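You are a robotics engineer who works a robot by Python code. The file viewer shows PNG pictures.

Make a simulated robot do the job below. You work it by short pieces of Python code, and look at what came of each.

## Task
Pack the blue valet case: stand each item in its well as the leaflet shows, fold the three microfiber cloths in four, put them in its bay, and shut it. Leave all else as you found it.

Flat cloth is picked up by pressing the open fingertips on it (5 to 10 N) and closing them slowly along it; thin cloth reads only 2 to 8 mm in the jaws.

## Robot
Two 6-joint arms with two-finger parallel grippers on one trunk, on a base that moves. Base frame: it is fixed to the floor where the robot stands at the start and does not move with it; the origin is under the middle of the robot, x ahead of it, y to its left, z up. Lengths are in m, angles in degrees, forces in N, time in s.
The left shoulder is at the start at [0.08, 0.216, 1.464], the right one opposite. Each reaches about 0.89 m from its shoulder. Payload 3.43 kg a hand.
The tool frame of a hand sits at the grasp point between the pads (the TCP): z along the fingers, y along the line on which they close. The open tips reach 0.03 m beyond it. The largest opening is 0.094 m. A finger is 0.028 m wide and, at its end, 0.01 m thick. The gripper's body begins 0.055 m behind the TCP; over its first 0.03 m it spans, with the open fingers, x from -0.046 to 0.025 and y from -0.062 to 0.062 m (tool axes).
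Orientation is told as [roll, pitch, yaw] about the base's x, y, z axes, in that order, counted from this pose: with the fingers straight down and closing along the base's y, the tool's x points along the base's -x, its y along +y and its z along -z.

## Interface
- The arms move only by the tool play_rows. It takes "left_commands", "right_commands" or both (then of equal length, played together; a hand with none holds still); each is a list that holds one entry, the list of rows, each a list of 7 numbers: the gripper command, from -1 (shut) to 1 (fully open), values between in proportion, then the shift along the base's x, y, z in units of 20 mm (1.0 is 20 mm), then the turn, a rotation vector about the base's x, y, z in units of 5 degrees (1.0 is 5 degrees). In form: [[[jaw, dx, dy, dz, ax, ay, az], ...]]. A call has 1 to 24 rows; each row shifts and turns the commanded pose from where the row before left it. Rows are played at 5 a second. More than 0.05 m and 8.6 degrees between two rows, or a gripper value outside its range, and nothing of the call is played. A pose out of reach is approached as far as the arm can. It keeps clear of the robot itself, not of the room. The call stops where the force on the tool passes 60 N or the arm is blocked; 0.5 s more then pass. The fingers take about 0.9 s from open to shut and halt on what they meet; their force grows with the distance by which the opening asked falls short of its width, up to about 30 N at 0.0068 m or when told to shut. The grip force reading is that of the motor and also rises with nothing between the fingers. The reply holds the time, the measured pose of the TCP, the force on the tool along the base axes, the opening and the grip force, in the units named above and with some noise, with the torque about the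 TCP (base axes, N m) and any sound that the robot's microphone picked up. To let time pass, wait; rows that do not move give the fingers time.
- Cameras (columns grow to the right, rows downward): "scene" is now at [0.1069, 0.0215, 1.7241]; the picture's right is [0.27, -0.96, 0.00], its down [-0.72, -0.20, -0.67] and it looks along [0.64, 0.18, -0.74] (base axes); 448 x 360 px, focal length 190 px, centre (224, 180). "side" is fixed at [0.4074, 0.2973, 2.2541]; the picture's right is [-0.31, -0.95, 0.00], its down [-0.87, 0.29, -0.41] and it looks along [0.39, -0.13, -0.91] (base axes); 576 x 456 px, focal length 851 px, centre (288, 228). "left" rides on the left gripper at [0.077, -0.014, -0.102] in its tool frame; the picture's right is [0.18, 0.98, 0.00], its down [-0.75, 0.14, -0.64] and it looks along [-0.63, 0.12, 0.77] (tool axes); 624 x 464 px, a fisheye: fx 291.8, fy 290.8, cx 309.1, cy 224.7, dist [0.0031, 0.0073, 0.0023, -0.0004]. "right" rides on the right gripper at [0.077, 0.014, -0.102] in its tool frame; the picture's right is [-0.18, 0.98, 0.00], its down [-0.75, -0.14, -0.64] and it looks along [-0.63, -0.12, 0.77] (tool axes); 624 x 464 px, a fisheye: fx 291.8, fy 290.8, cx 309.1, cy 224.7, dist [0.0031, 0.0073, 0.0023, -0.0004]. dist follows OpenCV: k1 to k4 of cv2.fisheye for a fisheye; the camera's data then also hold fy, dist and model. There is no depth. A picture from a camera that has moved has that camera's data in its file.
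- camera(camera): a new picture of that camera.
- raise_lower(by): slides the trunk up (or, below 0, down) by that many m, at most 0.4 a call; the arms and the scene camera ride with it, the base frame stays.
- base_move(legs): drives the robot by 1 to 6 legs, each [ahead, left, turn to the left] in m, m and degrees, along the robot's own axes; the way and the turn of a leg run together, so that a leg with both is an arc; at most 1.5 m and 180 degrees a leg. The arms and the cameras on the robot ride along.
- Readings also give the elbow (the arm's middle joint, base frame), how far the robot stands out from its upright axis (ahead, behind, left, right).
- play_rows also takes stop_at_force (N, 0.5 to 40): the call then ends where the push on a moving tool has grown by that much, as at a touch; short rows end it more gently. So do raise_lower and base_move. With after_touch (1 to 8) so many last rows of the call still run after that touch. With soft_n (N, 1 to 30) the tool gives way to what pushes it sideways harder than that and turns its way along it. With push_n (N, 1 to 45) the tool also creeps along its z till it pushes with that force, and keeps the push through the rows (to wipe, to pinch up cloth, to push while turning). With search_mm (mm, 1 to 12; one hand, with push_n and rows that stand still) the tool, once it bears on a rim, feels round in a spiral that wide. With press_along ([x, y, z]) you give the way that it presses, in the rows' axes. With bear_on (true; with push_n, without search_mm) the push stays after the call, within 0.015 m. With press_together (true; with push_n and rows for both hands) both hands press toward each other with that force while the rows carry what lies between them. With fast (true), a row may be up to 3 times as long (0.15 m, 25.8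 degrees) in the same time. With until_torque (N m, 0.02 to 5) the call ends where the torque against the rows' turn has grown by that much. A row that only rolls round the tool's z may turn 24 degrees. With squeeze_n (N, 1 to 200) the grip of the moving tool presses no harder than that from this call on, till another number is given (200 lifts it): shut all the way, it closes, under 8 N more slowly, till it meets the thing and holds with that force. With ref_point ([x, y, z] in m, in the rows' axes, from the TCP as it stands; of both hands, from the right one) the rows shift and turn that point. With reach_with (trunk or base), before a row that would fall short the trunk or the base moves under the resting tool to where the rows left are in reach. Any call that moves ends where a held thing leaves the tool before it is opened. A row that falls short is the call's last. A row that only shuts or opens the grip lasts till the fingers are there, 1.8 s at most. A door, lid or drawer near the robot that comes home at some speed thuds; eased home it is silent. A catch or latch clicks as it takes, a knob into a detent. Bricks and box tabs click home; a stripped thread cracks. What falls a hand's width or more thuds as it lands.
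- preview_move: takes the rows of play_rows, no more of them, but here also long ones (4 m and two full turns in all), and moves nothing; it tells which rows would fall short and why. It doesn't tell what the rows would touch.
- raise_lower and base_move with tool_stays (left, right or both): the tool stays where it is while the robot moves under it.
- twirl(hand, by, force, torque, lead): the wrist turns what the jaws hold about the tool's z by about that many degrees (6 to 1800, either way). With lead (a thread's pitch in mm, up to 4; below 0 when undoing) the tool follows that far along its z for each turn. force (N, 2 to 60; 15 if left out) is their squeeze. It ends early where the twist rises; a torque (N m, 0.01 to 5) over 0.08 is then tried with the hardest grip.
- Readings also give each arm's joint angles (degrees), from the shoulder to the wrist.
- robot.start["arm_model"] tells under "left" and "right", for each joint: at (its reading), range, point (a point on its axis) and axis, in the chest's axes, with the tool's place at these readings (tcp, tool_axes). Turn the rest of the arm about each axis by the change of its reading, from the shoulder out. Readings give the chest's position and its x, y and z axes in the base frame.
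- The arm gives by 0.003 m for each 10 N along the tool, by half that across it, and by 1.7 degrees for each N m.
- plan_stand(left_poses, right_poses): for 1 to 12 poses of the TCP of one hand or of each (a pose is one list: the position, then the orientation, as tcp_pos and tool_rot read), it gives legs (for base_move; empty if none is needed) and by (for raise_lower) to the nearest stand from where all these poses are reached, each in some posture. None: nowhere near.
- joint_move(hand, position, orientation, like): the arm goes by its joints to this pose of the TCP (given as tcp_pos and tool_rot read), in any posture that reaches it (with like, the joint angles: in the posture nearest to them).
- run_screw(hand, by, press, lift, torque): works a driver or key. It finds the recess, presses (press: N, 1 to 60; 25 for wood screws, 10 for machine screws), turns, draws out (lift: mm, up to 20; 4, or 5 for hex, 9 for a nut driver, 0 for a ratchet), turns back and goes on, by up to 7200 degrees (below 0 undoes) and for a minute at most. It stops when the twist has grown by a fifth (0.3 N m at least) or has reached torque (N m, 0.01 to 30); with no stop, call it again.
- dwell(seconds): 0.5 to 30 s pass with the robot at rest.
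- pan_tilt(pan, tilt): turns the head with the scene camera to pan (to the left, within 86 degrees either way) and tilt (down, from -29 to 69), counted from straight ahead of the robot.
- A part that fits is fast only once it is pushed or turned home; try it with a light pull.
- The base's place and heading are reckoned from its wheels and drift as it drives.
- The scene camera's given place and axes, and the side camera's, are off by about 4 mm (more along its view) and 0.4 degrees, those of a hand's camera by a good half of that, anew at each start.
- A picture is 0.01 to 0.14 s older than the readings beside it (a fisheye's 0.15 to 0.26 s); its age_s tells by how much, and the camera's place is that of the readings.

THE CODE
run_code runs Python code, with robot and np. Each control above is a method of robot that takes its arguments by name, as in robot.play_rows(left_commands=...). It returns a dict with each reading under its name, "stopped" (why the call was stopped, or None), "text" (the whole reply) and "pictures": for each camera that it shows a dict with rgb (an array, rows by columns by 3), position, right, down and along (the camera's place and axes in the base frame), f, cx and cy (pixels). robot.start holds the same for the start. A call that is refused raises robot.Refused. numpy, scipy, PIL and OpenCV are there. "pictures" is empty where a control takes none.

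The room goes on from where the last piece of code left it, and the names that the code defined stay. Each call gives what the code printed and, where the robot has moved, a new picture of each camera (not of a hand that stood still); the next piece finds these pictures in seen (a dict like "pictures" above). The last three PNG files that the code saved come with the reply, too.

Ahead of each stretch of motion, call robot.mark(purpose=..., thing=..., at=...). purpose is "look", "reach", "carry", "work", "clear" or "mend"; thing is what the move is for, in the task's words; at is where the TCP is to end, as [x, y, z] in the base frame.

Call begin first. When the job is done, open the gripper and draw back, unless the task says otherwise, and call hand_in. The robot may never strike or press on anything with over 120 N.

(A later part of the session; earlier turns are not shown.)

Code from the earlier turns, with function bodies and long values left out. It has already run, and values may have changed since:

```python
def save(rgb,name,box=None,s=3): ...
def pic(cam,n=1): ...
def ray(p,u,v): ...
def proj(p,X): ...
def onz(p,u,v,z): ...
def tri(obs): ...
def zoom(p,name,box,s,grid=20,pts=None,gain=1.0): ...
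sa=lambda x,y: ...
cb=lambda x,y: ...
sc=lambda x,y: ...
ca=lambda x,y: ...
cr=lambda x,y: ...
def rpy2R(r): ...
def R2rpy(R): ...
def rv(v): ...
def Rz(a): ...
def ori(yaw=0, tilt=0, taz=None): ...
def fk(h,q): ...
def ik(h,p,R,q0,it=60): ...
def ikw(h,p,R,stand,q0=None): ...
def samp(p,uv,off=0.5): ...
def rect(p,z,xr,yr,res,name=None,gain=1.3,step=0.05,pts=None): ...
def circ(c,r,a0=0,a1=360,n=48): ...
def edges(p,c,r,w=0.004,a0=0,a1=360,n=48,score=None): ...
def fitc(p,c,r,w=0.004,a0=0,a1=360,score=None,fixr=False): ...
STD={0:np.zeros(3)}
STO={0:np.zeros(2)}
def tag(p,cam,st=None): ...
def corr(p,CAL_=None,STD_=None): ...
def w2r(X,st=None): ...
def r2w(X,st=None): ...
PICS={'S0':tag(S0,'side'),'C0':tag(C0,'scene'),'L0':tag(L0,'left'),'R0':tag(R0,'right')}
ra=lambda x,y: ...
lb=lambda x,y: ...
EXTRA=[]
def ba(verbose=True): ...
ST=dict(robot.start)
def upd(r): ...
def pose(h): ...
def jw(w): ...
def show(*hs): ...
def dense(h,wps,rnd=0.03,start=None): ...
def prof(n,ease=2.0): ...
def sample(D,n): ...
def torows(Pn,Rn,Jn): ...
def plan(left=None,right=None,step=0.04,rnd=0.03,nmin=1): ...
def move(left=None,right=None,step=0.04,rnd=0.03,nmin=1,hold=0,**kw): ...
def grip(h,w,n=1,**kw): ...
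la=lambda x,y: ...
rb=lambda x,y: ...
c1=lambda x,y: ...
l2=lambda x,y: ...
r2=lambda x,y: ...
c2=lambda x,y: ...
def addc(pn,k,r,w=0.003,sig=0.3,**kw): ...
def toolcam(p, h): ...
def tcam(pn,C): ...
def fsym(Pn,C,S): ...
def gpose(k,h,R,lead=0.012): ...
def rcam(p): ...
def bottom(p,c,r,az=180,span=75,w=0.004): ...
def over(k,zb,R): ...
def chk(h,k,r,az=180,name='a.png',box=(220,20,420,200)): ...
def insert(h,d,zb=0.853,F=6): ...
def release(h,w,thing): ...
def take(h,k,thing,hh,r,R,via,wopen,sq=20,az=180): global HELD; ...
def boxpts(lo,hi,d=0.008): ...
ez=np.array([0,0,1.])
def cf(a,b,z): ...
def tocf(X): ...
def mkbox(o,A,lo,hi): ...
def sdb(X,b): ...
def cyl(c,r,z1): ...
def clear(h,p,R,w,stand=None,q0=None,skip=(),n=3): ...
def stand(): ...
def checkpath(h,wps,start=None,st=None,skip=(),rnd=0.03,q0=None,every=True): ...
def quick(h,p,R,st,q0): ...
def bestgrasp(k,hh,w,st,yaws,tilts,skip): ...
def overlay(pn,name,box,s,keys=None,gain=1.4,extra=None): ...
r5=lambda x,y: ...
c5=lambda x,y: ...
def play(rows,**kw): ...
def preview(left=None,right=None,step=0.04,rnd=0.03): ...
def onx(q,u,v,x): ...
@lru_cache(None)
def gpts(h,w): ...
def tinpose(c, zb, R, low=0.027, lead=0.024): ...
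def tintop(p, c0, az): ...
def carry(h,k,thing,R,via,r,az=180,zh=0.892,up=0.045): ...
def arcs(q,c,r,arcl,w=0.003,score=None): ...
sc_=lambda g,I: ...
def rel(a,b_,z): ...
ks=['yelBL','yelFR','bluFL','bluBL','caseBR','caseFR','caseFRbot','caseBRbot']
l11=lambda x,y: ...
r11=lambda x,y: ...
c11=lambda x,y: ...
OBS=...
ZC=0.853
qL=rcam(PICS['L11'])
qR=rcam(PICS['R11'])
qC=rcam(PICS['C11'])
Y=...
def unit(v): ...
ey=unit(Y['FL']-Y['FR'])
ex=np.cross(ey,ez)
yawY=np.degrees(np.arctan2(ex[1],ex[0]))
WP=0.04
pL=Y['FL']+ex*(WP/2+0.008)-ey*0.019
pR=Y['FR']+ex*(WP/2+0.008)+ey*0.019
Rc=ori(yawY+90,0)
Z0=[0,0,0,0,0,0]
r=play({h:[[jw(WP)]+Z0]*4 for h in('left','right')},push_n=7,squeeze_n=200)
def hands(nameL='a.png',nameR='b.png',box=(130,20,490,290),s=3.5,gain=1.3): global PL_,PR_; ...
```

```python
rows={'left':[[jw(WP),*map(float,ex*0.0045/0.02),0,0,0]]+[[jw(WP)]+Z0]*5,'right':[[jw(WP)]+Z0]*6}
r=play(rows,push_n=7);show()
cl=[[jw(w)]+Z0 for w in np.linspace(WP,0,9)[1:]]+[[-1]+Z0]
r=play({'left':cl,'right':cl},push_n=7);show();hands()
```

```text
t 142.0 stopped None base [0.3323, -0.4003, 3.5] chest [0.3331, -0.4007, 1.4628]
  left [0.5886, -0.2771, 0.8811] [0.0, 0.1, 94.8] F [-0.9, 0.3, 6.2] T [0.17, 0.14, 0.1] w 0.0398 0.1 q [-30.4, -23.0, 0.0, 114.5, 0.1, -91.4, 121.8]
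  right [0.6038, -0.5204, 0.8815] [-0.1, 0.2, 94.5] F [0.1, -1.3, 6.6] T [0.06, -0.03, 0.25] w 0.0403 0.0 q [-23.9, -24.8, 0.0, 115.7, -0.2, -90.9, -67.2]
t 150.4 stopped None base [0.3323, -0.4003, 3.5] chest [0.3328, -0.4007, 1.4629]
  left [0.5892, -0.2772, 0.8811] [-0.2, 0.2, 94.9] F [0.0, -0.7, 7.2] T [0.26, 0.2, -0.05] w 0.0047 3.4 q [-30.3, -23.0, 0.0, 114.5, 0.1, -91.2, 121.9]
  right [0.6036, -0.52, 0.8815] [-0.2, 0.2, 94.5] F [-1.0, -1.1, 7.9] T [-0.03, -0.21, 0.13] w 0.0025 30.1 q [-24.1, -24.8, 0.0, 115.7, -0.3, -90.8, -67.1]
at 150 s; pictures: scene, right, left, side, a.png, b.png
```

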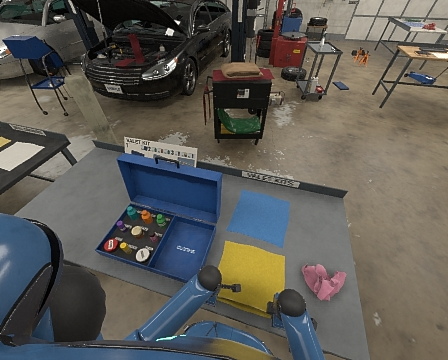

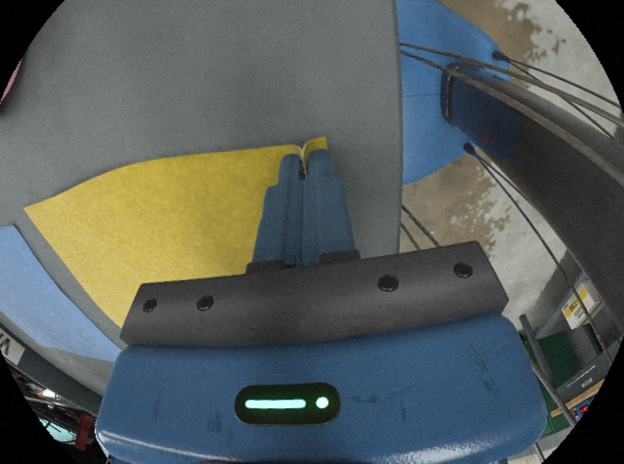

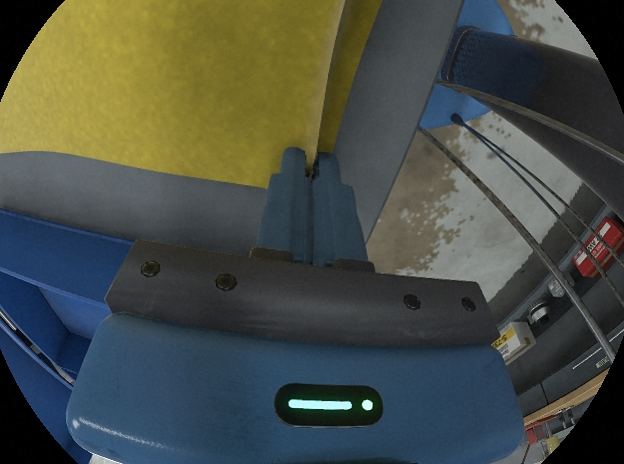

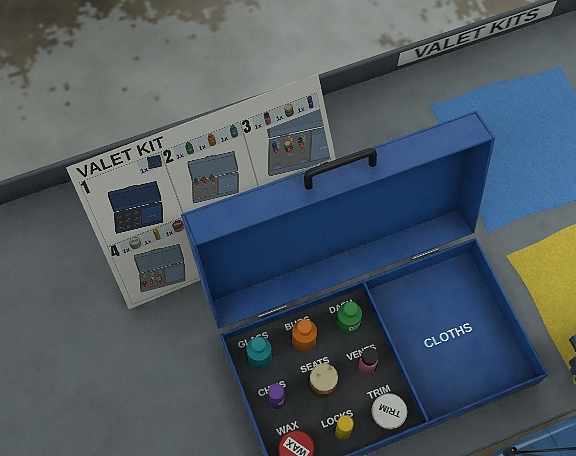

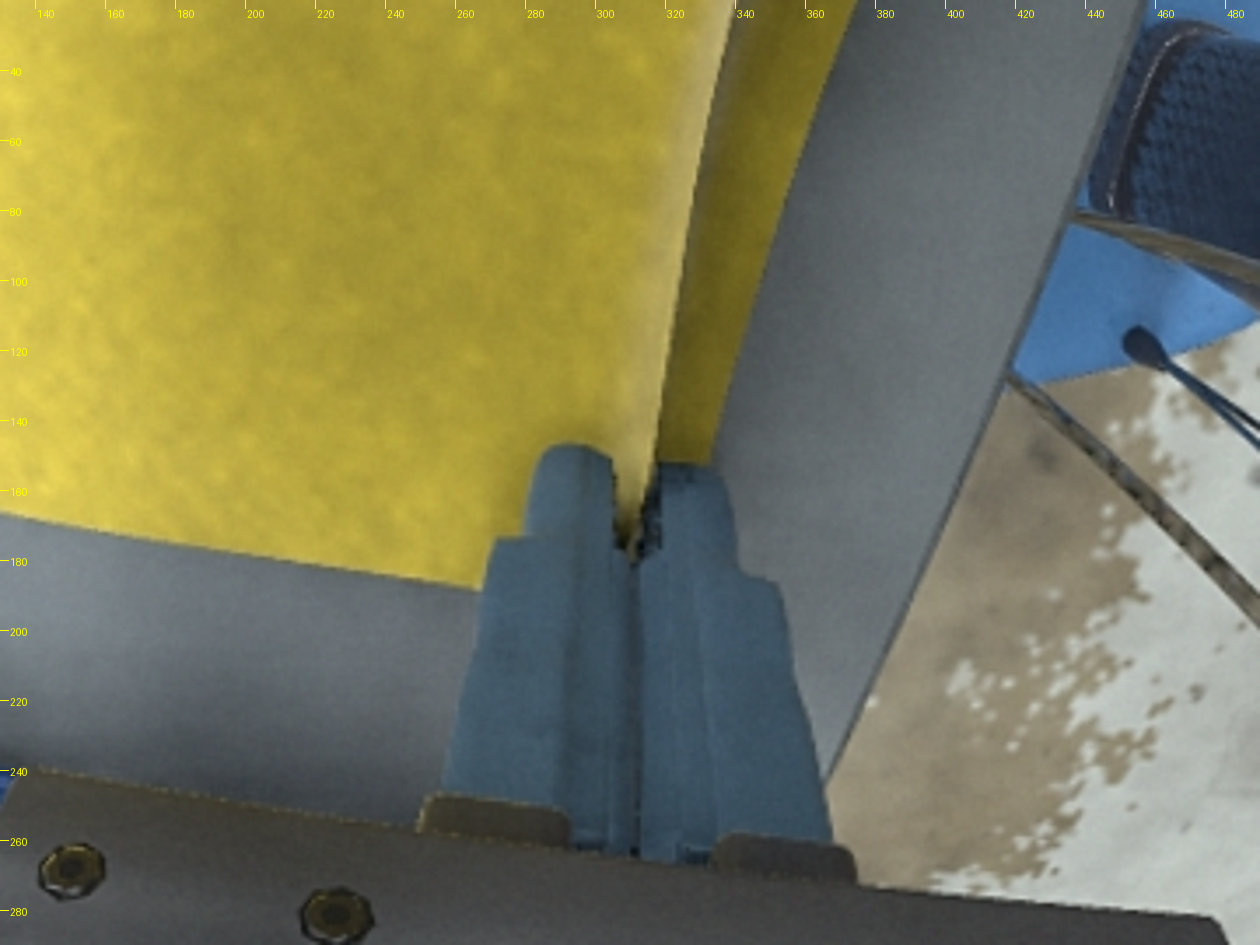

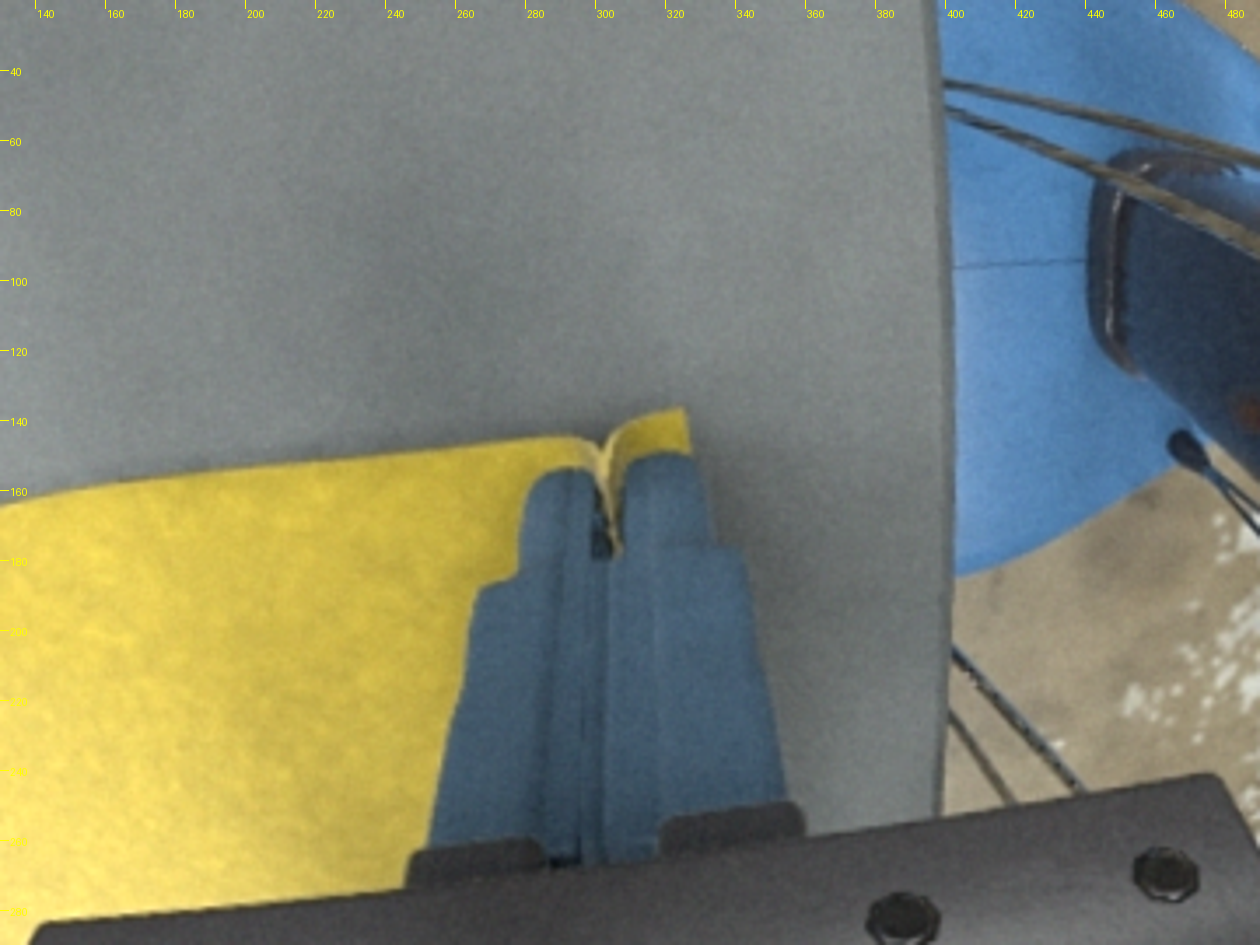

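```python
r=play({'left':[[-1]+Z0]*2},squeeze_n=200);show()
qR=rcam(PR_);qL=rcam(PL_)
print('BR now',onz(qR,23.5,207,ZC))
Sn=tag(pic('side',3),'side');zoom(Sn,'a.png',(480,200,576,300),8,grid=10)
```

```text
t 150.9 stopped None base [0.3323, -0.4003, 3.5] chest [0.3329, -0.4008, 1.4628]
  left [0.5892, -0.2772, 0.8811] [-0.2, 0.2, 94.9] F [-0.3, -0.7, 7.0] T [0.26, 0.16, -0.05] w 0.0047 3.9 q [-30.3, -23.0, 0.0, 114.5, 0.1, -91.2, 121.9]
  right [0.6036, -0.52, 0.8815] [-0.2, 0.2, 94.5] F [-1.1, -1.2, 8.0] T [-0.04, -0.2, 0.12] w 0.0025 29.8 q [-24.1, -24.8, 0.0, 115.7, -0.3, -90.8, -67.1]
BR now [ 0.8396 -0.5298  0.853 ]
at 151 s; pictures: scene, side, a.png
```

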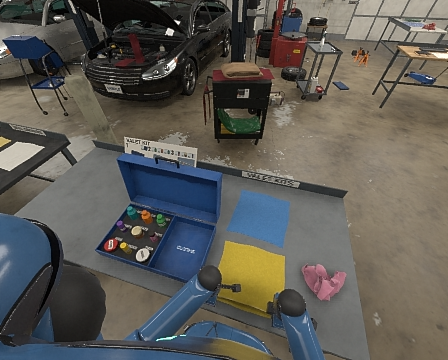

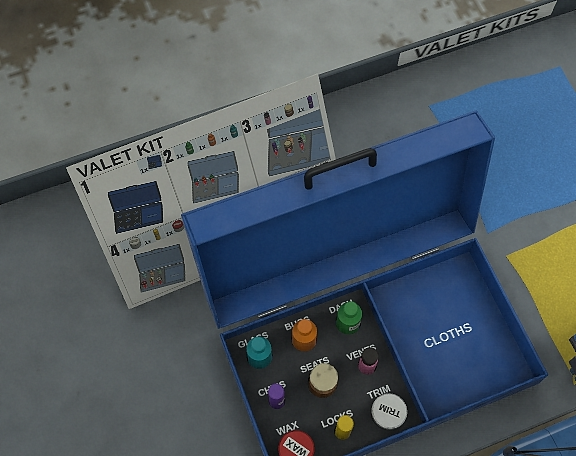

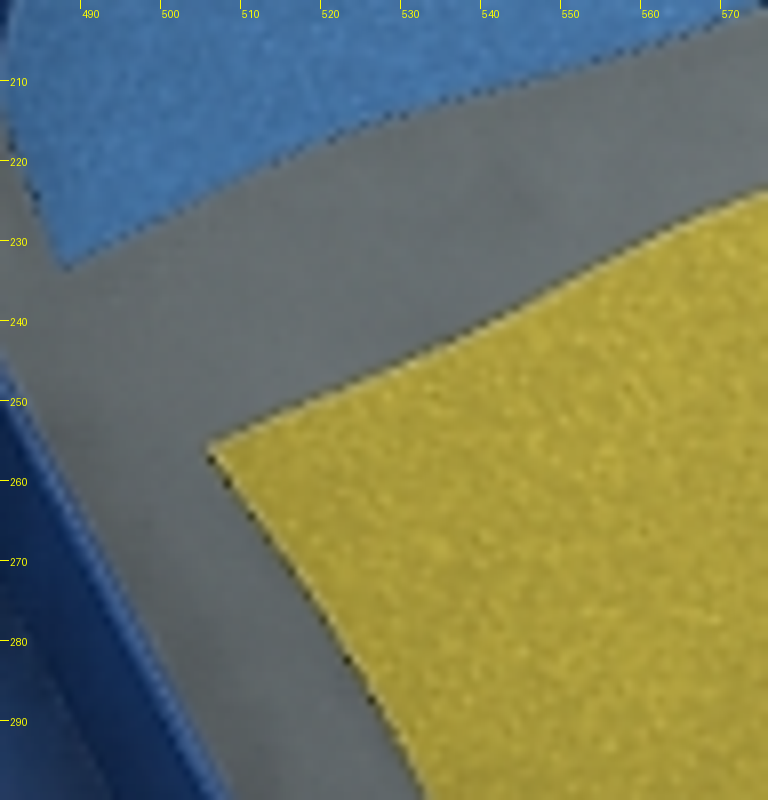

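```python
r=play({'left':[[jw(0.012)]+Z0,[-1]+Z0,[-1]+Z0]});show();hands()
```

```text
t 153.8 stopped None base [0.3323, -0.4003, 3.5] chest [0.3333, -0.4007, 1.4628]
  left [0.5894, -0.2766, 0.8817] [-0.2, 0.2, 94.9] F [0.2, -0.2, -1.1] T [-0.07, 0.33, -0.2] w 0.0025 29.9 q [-30.2, -23.1, 0.0, 114.6, 0.1, -91.3, 121.8]
  right [0.6036, -0.52, 0.8815] [-0.2, 0.2, 94.5] F [-1.7, -1.3, 8.2] T [-0.03, -0.19, 0.12] w 0.0025 29.9 q [-24.1, -24.8, 0.0, 115.7, -0.3, -90.9, -67.1]
at 154 s; pictures: scene, side, a.png, b.png
```

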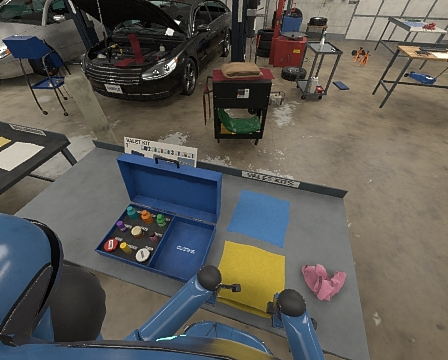

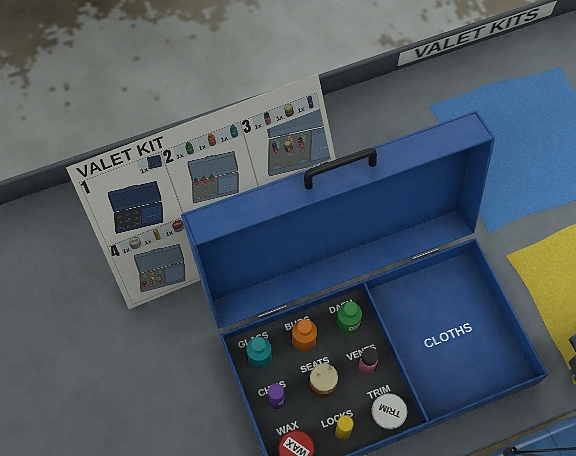

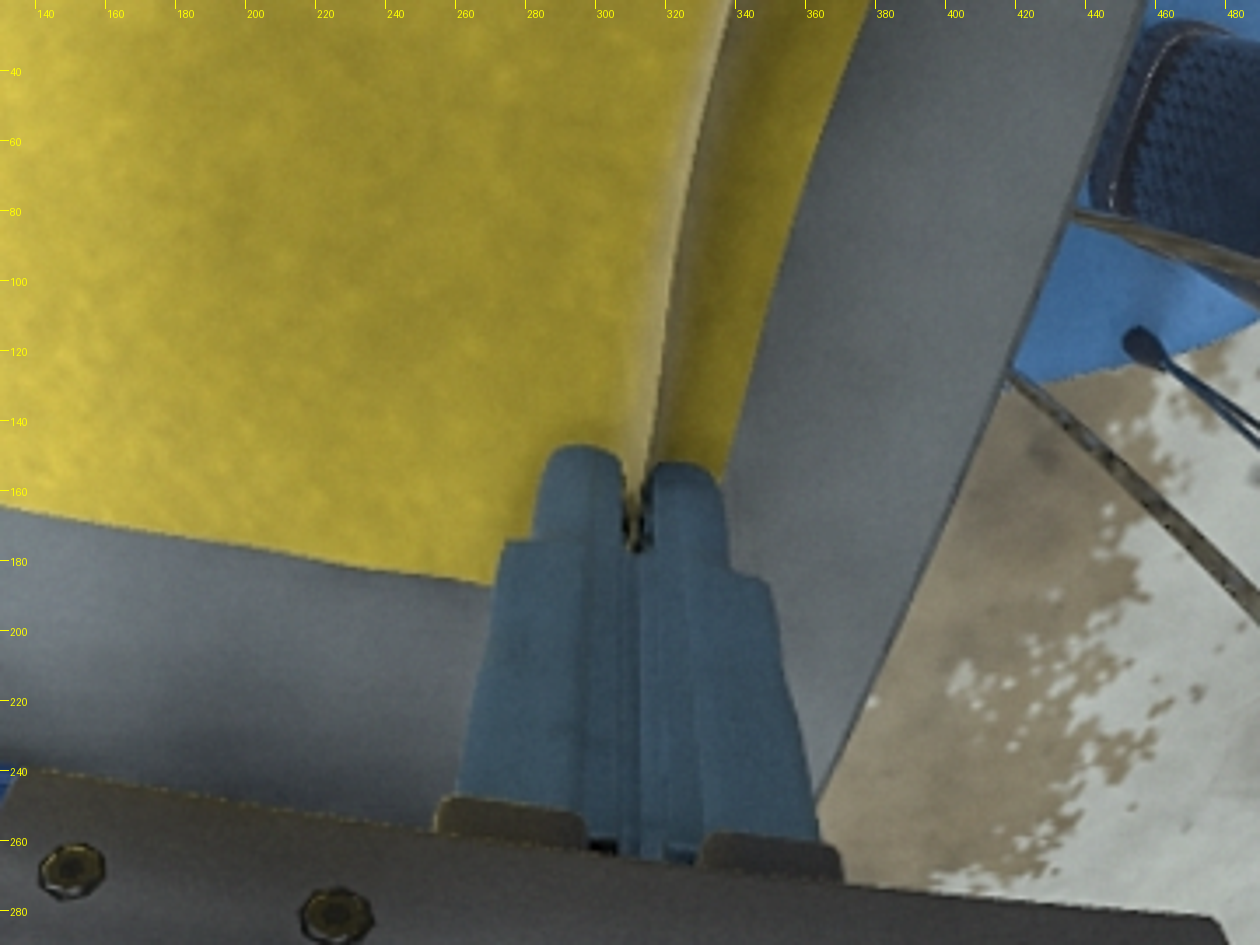

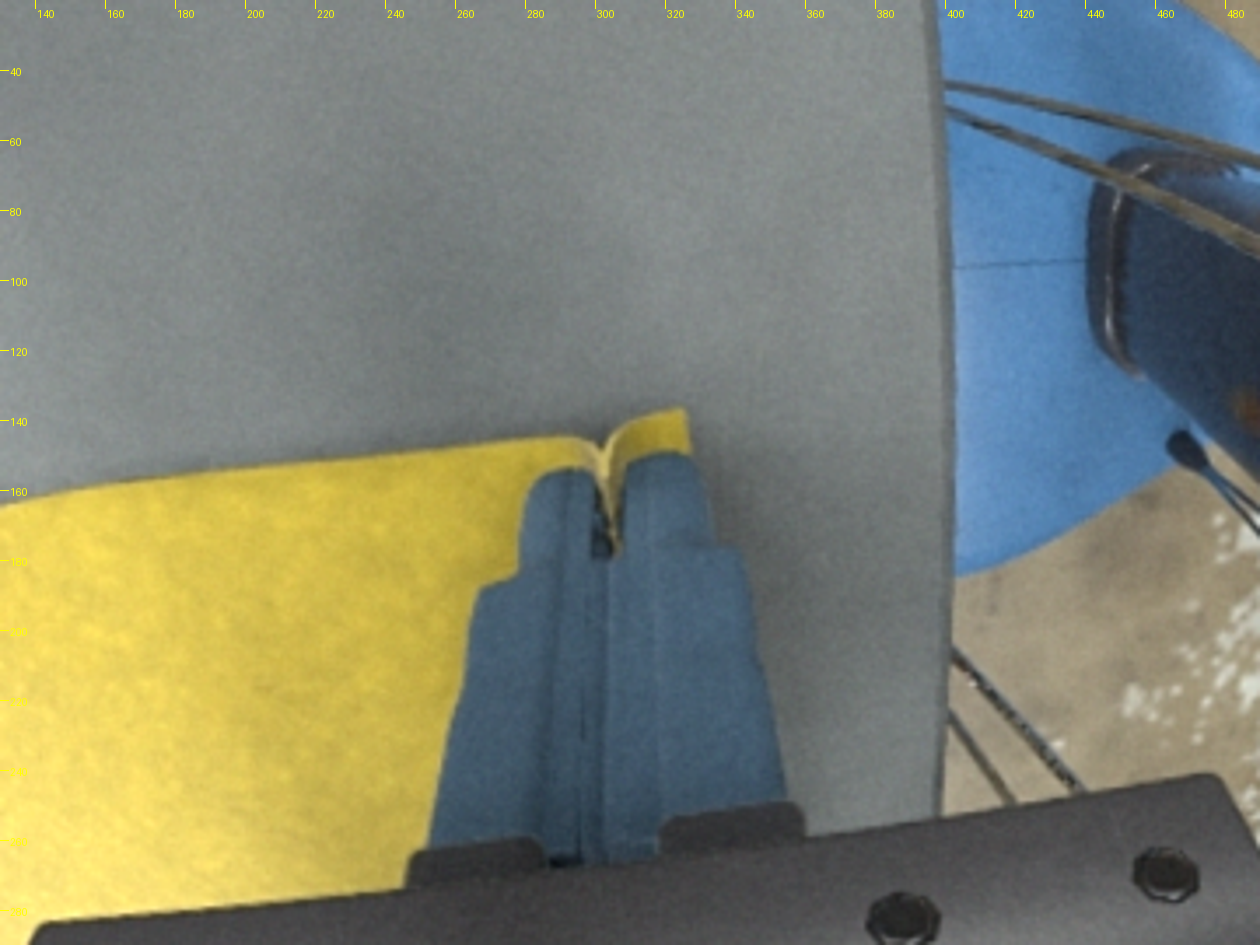

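```python
BL=w2r(onz(corr(Sn),480+207/8,200+450/8,ZC));BR=onz(qR,23.5,207,ZC);tL,RL=pose('left');tR,RR=pose('right')
tipL=tL+RL[:,2]*.03;tipR=tR+RR[:,2]*.03;print(BL,(BL-tipL)@ex,(BL-tipL)@ey,(BR-tipR)@ex,(BR-tipR)@ey)
def arc(tip0,tip1,H,R0,axis,a1,n=8,pw=1.5):
    w=[]
    for f in np.linspace(0,1,n+1)[1:]:
        u=(1-np.cos(np.pi*f))/2*0.55+0.45*f;R=rv(axis*np.radians(a1*f**pw))@R0
        tip=tip0+(tip1-tip0)*u+ez*H*np.sin(np.pi*f);w.append((tip-R[:,2]*.03,R))
    return w
for a1 in(20,28,35):
    eL=BL-ex*0.050-ey*0.019;eR=BR-ex*0.050+ey*0.019;eL[2]=eR[2]=0.872
    Lw=arc(tipL,eL,0.065,Rc,ey,a1);Rw=arc(tipR,eR,0.065,Rc,ey,a1);print(a1)
    checkpath('left',Lw,skip=('table',));checkpath('right',Rw,skip=('table',))
```

```text
[ 0.8236 -0.2469  0.853 ] 0.23572561499086006 0.010809400550942276 0.23435675189061533 -0.028755936395343372
20
n 12 max ik err 0.0037 end q [ -14.   18.    0.   72.    5. -109.  106.] max|q6| 115.0 max dq 8.0
   ((0.035, 'fore', 'lid'), 12, array([ 0.786, -0.269,  0.9  ]), array([ -14.,   18.,    0.,   72.,    5., -109.,  106.]), np.float64(0.0))
   ((0.037, 'body', 'wallF'), 0, array([ 0.589, -0.277,  0.882]), array([-30., -23.,   0., 115.,   0., -91., 122.]), np.float64(0.0))
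   ((0.058, 'fing', 'wallR'), 2, array([ 0.606, -0.276,  0.908]), array([-28., -20.,   0., 117.,   0., -98., 119.]), np.float64(0.0))
   ((0.059, 'fing', 'wallF'), 3, array([ 0.622, -0.275,  0.926]), array([ -26.,  -17.,    0.,  118.,    1., -103.,  117.]), np.float64(0.0))
n 12 max ik err 0.008 end q [ -10.   16.    0.   75.    3. -111.  -81.] max|q6| 115.0 max dq 8.0
   ((0.271, 'body', 'wallF'), 0, array([ 0.604, -0.52 ,  0.881]), array([-24., -25.,   0., 116.,  -0., -91., -67.]), np.float64(0.0))
   ((0.272, 'fore', 'lid'), 12, array([ 0.798, -0.514,  0.9  ]), array([ -10.,   16.,    0.,   75.,    3., -111.,  -81.]), np.float64(0.0))
   ((0.275, 'body', 'wallR'), 2, array([ 0.62 , -0.52 ,  0.908]), array([-21., -22.,   0., 119.,   0., -97., -70.]), np.float64(0.0))
28
n 12 max ik err 0.0229 end q [ -13.   24.    0.   61.    7. -112.  105.] max|q6| 115.0 max dq 11.0
   ((0.024, 'fore', 'lid'), 12, array([ 0.789, -0.269,  0.898]), array([ -13.,   24.,    0.,   61.,    7., -112.,  105.]), np.float64(0.0))
   ((0.037, 'body', 'wallF'), 0, array([ 0.589, -0.277,  0.882]), array([-30., -23.,   0., 115.,   0., -91., 122.]), np.float64(0.0))
   ((0.058, 'fing', 'wallR'), 2, array([ 0.606, -0.276,  0.908]), array([-28., -20.,   0., 117.,   1., -98., 119.]), np.float64(0.0))
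   ((0.059, 'fing', 'wallF'), 3, array([ 0.623, -0.275,  0.926]), array([ -25.,  -16.,    0.,  118.,    1., -104.,  117.]), np.float64(0.0))
n 12 max ik err 0.0285 end q [  -9.   22.    0.   64.    4. -113.  -81.] max|q6| 115.0 max dq 11.0
   ((0.269, 'fore', 'lid'), 11, array([ 0.798, -0.514,  0.904]), array([  -9.,   20.,    0.,   68.,    4., -114.,  -81.]), np.float64(0.0))
   ((0.271, 'body', 'wallF'), 0, array([ 0.604, -0.52 ,  0.881]), array([-24., -25.,   0., 116.,  -0., -91., -67.]), np.float64(0.0))
   ((0.275, 'body', 'wallR'), 2, array([ 0.62 , -0.52 ,  0.908]), array([-21., -22.,   0., 119.,   0., -98., -70.]), np.float64(0.0))
35
n 13 max ik err 0.0374 end q [ -12.   30.    0.   48.    8. -112.  104.] max|q6| 115.0 max dq 12.0
   ((0.018, 'fore', 'lid'), 13, array([ 0.792, -0.268,  0.897]), array([ -12.,   30.,    0.,   48.,    8., -112.,  104.]), np.float64(0.0))
   ((0.037, 'body', 'wallF'), 0, array([ 0.589, -0.277,  0.882]), array([-30., -23.,   0., 115.,   0., -91., 122.]), np.float64(0.0))
   ((0.058, 'body', 'wallR'), 2, array([ 0.605, -0.276,  0.907]), array([-28., -20.,   0., 117.,   1., -98., 119.]), np.float64(0.0))
   ((0.059, 'fing', 'wallF'), 3, array([ 0.62 , -0.275,  0.924]), array([ -25.,  -17.,    0.,  117.,    2., -104.,  117.]), np.float64(0.0))
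n 13 max ik err 0.044 end q [  -9.   28.    0.   51.    5. -114.  -82.] max|q6| 115.0 max dq 12.0
   ((0.268, 'fore', 'lid'), 11, array([ 0.793, -0.514,  0.915]), array([  -9.,   21.,    0.,   67.,    5., -115.,  -81.]), np.float64(0.021))
   ((0.271, 'body', 'wallF'), 0, array([ 0.604, -0.52 ,  0.882]), array([-24., -25.,   0., 116.,  -0., -91., -67.]), np.float64(0.0))
   ((0.279, 'body', 'wallR'), 3, array([ 0.634, -0.519,  0.924]), array([ -19.,  -18.,    0.,  119.,    1., -104.,  -72.]), np.float64(0.0))
at 154 s; pictures: none, as the robot has not moved
```

```python
def arc(tip0,tip1,H,R0,axis,a1,n=10,pw=3.0):
    w=[]
    for f in np.linspace(0,1,n+1)[1:]:
        u=(1-np.cos(np.pi*f))/2*0.7+0.3*f;R=rv(axis*np.radians(a1*u**pw))@R0
        tip=tip0+(tip1-tip0)*u+ez*H*np.sin(np.pi*f);w.append((tip-R[:,2]*.03,R))
    return w
eL=BL-ex*0.046-ey*0.017;eR=BR-ex*0.046+ey*0.019;eL[2]=eR[2]=0.872
Lw=arc(tipL,eL,0.068,Rc,ey,20,pw=4);Rw=arc(tipR,eR,0.068,Rc,ey,20,pw=4)
checkpath('left',Lw,skip=('table',),rnd=.01);checkpath('right',Rw,skip=('table',),rnd=.01)
if preview(Lw,Rw,step=0.022,rnd=0.01):
    robot.mark(purpose='work',thing='yellow cloth, first fold',at=list(Lw[-1][0]))
    r=move(Lw,Rw,step=0.022,rnd=0.01,hold=1);show();hands(box=(130,20,624,300),s=3)
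```

```text
n 13 max ik err 0.0001 end q [ -13.   18.    0.   72.    5. -109.  105.] max|q6| 113.0 max dq 9.0
   ((0.031, 'fore', 'lid'), 13, array([ 0.789, -0.267,  0.9  ]), array([ -13.,   18.,    0.,   72.,    5., -109.,  105.]), np.float64(0.0))
   ((0.037, 'body', 'wallF'), 0, array([ 0.589, -0.277,  0.882]), array([-30., -23.,   0., 115.,   0., -91., 122.]), np.float64(0.0))
   ((0.058, 'fing', 'wallF'), 2, array([ 0.602, -0.276,  0.909]), array([-29., -21.,   0., 118.,   0., -97., 120.]), np.float64(0.0))
   ((0.058, 'fing', 'wallR'), 3, array([ 0.616, -0.275,  0.926]), array([ -27.,  -19.,    0.,  120.,    0., -101.,  118.]), np.float64(0.0))
n 13 max ik err 0.0001 end q [  -9.   17.    0.   74.    3. -110.  -81.] max|q6| 114.0 max dq 9.0
   ((0.271, 'body', 'wallF'), 0, array([ 0.604, -0.52 ,  0.882]), array([-24., -25.,   0., 116.,  -0., -91., -67.]), np.float64(0.0))
   ((0.272, 'fore', 'lid'), 13, array([ 0.802, -0.514,  0.9  ]), array([  -9.,   17.,    0.,   74.,    3., -110.,  -81.]), np.float64(0.0))
   ((0.284, 'body', 'wallR'), 4, array([ 0.648, -0.519,  0.941]), array([ -19.,  -18.,    0.,  122.,    0., -104.,  -72.]), np.float64(0.0))
every row is in reach
t 157.1 stopped None base [0.3323, -0.4003, 3.5] chest [0.3339, -0.4007, 1.4628]
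  left [0.7896, -0.2676, 0.8978] [20.0, 0.0, 94.5] F [1.0, -1.1, 1.3] T [-0.24, 0.13, 0.26] w 0.0025 30.4 q [-13.4, 18.2, 0.0, 71.3, 5.2, -108.9, 105.4]
  right [0.8026, -0.5134, 0.8982] [20.0, -0.3, 94.6] F [-1.2, 3.2, 0.0] T [0.12, -0.22, 0.04] w 0.0025 29.8 q [-9.6, 16.8, 0.0, 73.4, 3.3, -110.0, -81.2]
at 157 s; pictures: scene, right, left, side, a.png, b.png
```

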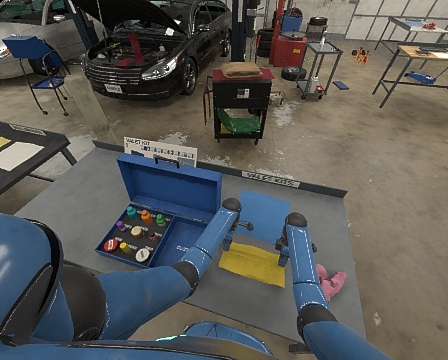

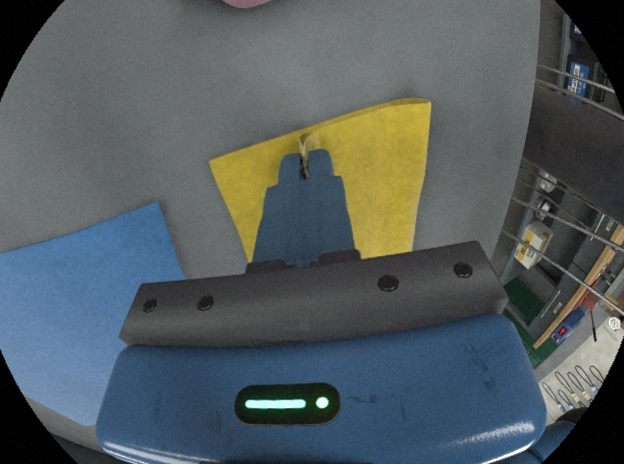

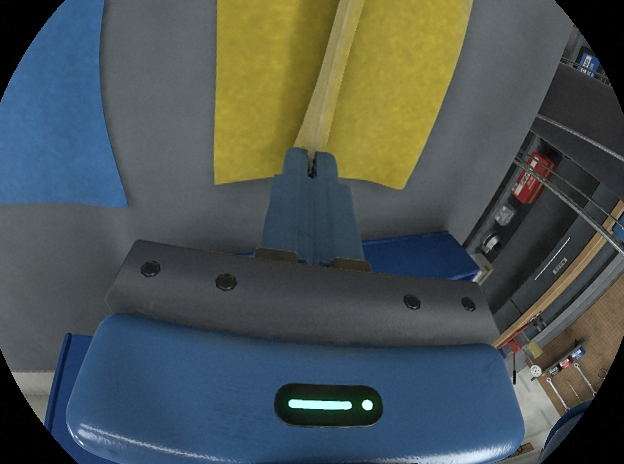

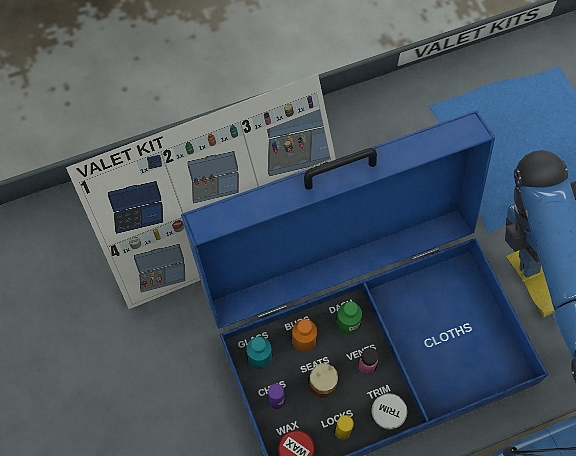

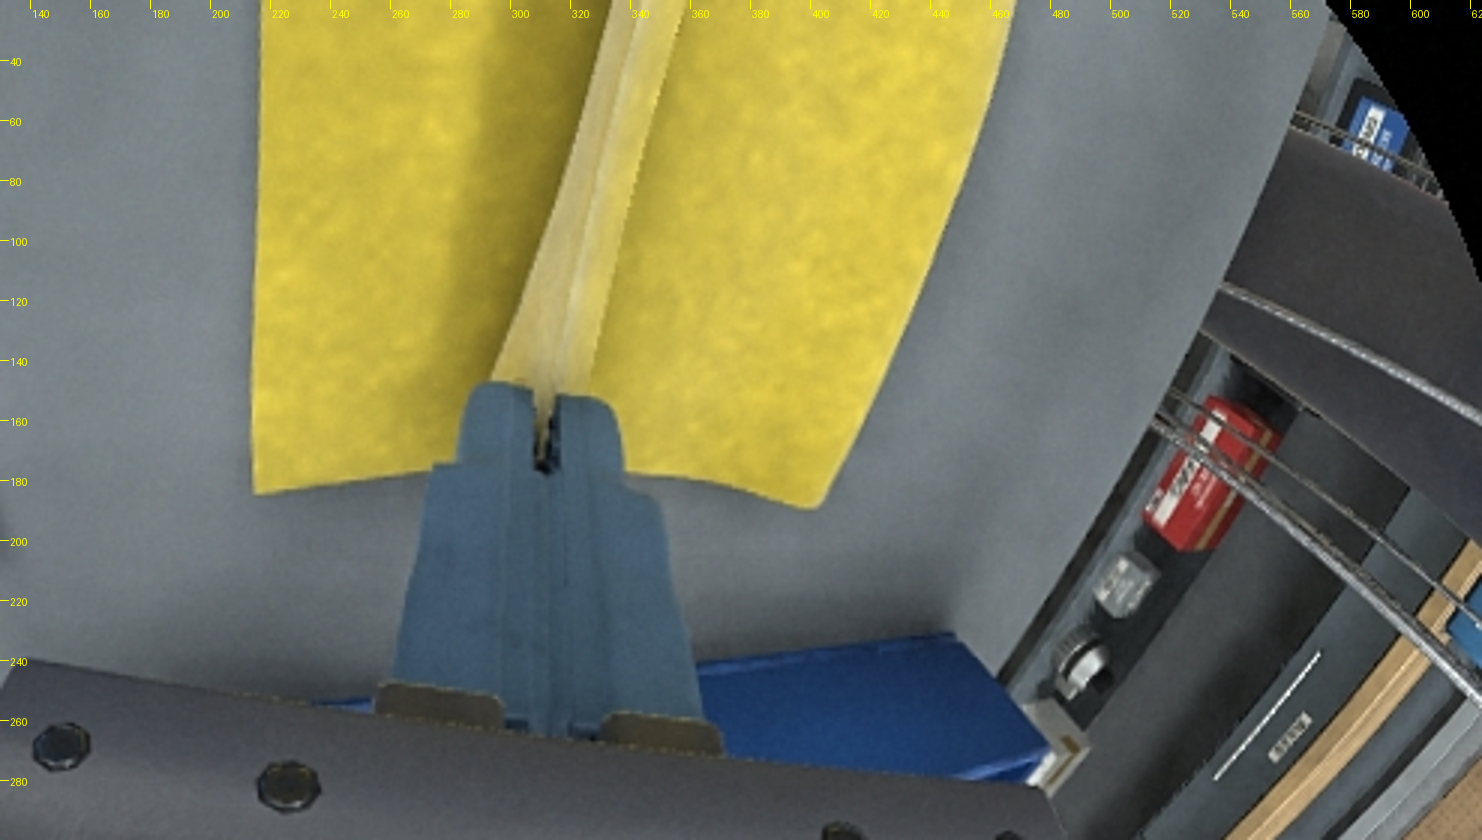

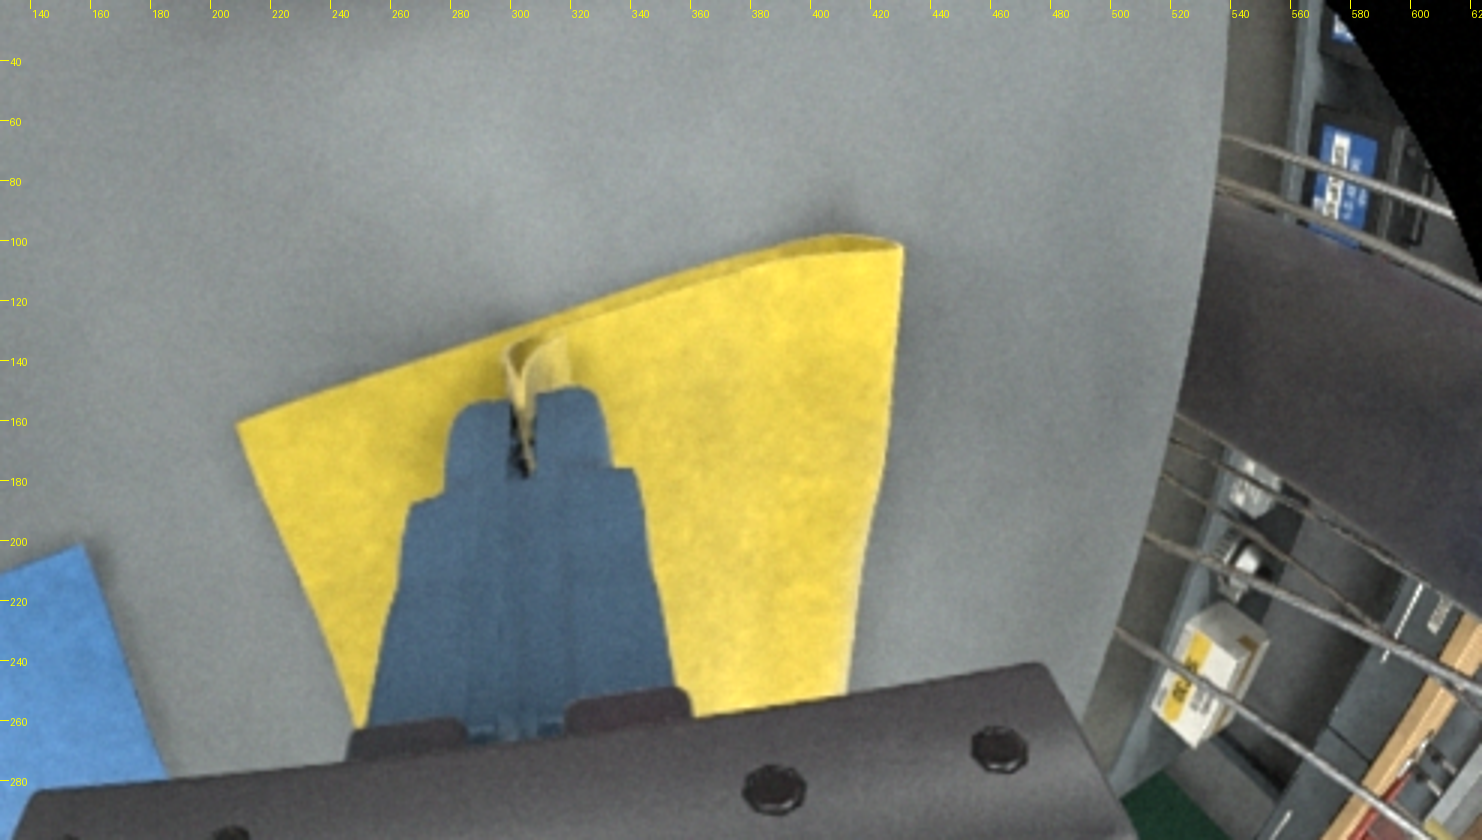

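```python
qL=rcam(PL_);qR=rcam(PR_);hz=lambda x,y:(130+x/3,20+y/3)
a,b_=onz(qR,*hz(236,424),ZC),onz(qR,*hz(904,247),ZC+.003);print('right',a,b_,(a-b_)@ex)
a,b_=onz(qL,*hz(254,494),ZC),onz(qL,*hz(820,506),ZC+.003);print('left',a,b_,(a-b_)@ex)
print(onz(qL,*hz(262,2),ZC),onz(qL,*hz(1016,2),ZC+.003))
```

```text
right [ 0.8409 -0.529   0.853 ] [ 0.6991 -0.5373  0.856 ] 0.1420750363709299
left [ 0.8245 -0.2487  0.853 ] [ 0.6918 -0.2524  0.856 ] 0.13257392707218346
[ 0.8343 -0.335   0.853 ] [ 0.6993 -0.3794  0.856 ]
at 157 s; pictures: none, as the robot has not moved
```

```python
tL,RL=pose('left');tR,RR=pose('right')
Lw=[(tL+ex*0.042+[0,0,-0.002],rv(ey*np.radians(10))@Rc),(tL+ex*0.045+[0,0,0.06],Rc)];Rw=[(tR+ex*0.046+[0,0,-0.002],rv(ey*np.radians(10))@Rc),(tR+ex*0.047+[0,0,0.06],Rc)]
checkpath('left',Lw,start=(tL,RL,jw(.03)),skip=('table',),rnd=.015)
if preview(Lw,Rw,step=0.025,rnd=.015):
    robot.mark(purpose='clear',thing='yellow cloth',at=list(Lw[-1][0]))
    play({'left':[[jw(.03)]+Z0],'right':[[jw(.03)]+Z0]})
    PA=tag(pic('right',2),'right');zoom(PA,'c.png',(180,60,480,280),4,gain=1.2)
    r=move(Lw,Rw,step=0.025,rnd=.015,hold=1);show();hands(box=(130,0,624,280),s=3,gain=1.1)
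```

```text
n 5 max ik err 0.0002 end q [ -14.   14.    0.   90.    0. -104.  106.] max|q6| 109.0 max dq 8.0
   ((0.03, 'fore', 'lid'), 2, array([ 0.824, -0.265,  0.896]), array([ -13.,   19.,    0.,   71.,    3., -102.,  105.]), np.float64(0.0))
   ((0.036, 'body', 'lid'), 3, array([ 0.833, -0.264,  0.92 ]), array([ -14.,   17.,    0.,   79.,    2., -102.,  105.]), np.float64(0.0))
every row is in reach
t 159.7 stopped None base [0.3324, -0.4003, 3.5] chest [0.3344, -0.4006, 1.4628]
  left [0.8344, -0.2642, 0.957] [0.1, -0.2, 94.6] F [1.0, -1.1, 1.5] T [0.23, 0.33, 0.08] w 0.0305 0.1 q [-14.4, 14.1, 0.0, 90.0, -0.2, -104.3, 105.6]
  right [0.8501, -0.51, 0.9573] [0.3, 0.2, 94.6] F [-0.7, 0.6, -1.6] T [-0.18, -0.12, 0.01] w 0.0305 0.1 q [-10.2, 13.3, 0.0, 91.2, -0.2, -104.8, -81.2]
at 160 s; pictures: scene, right, left, side, c.png, a.png, b.png
```

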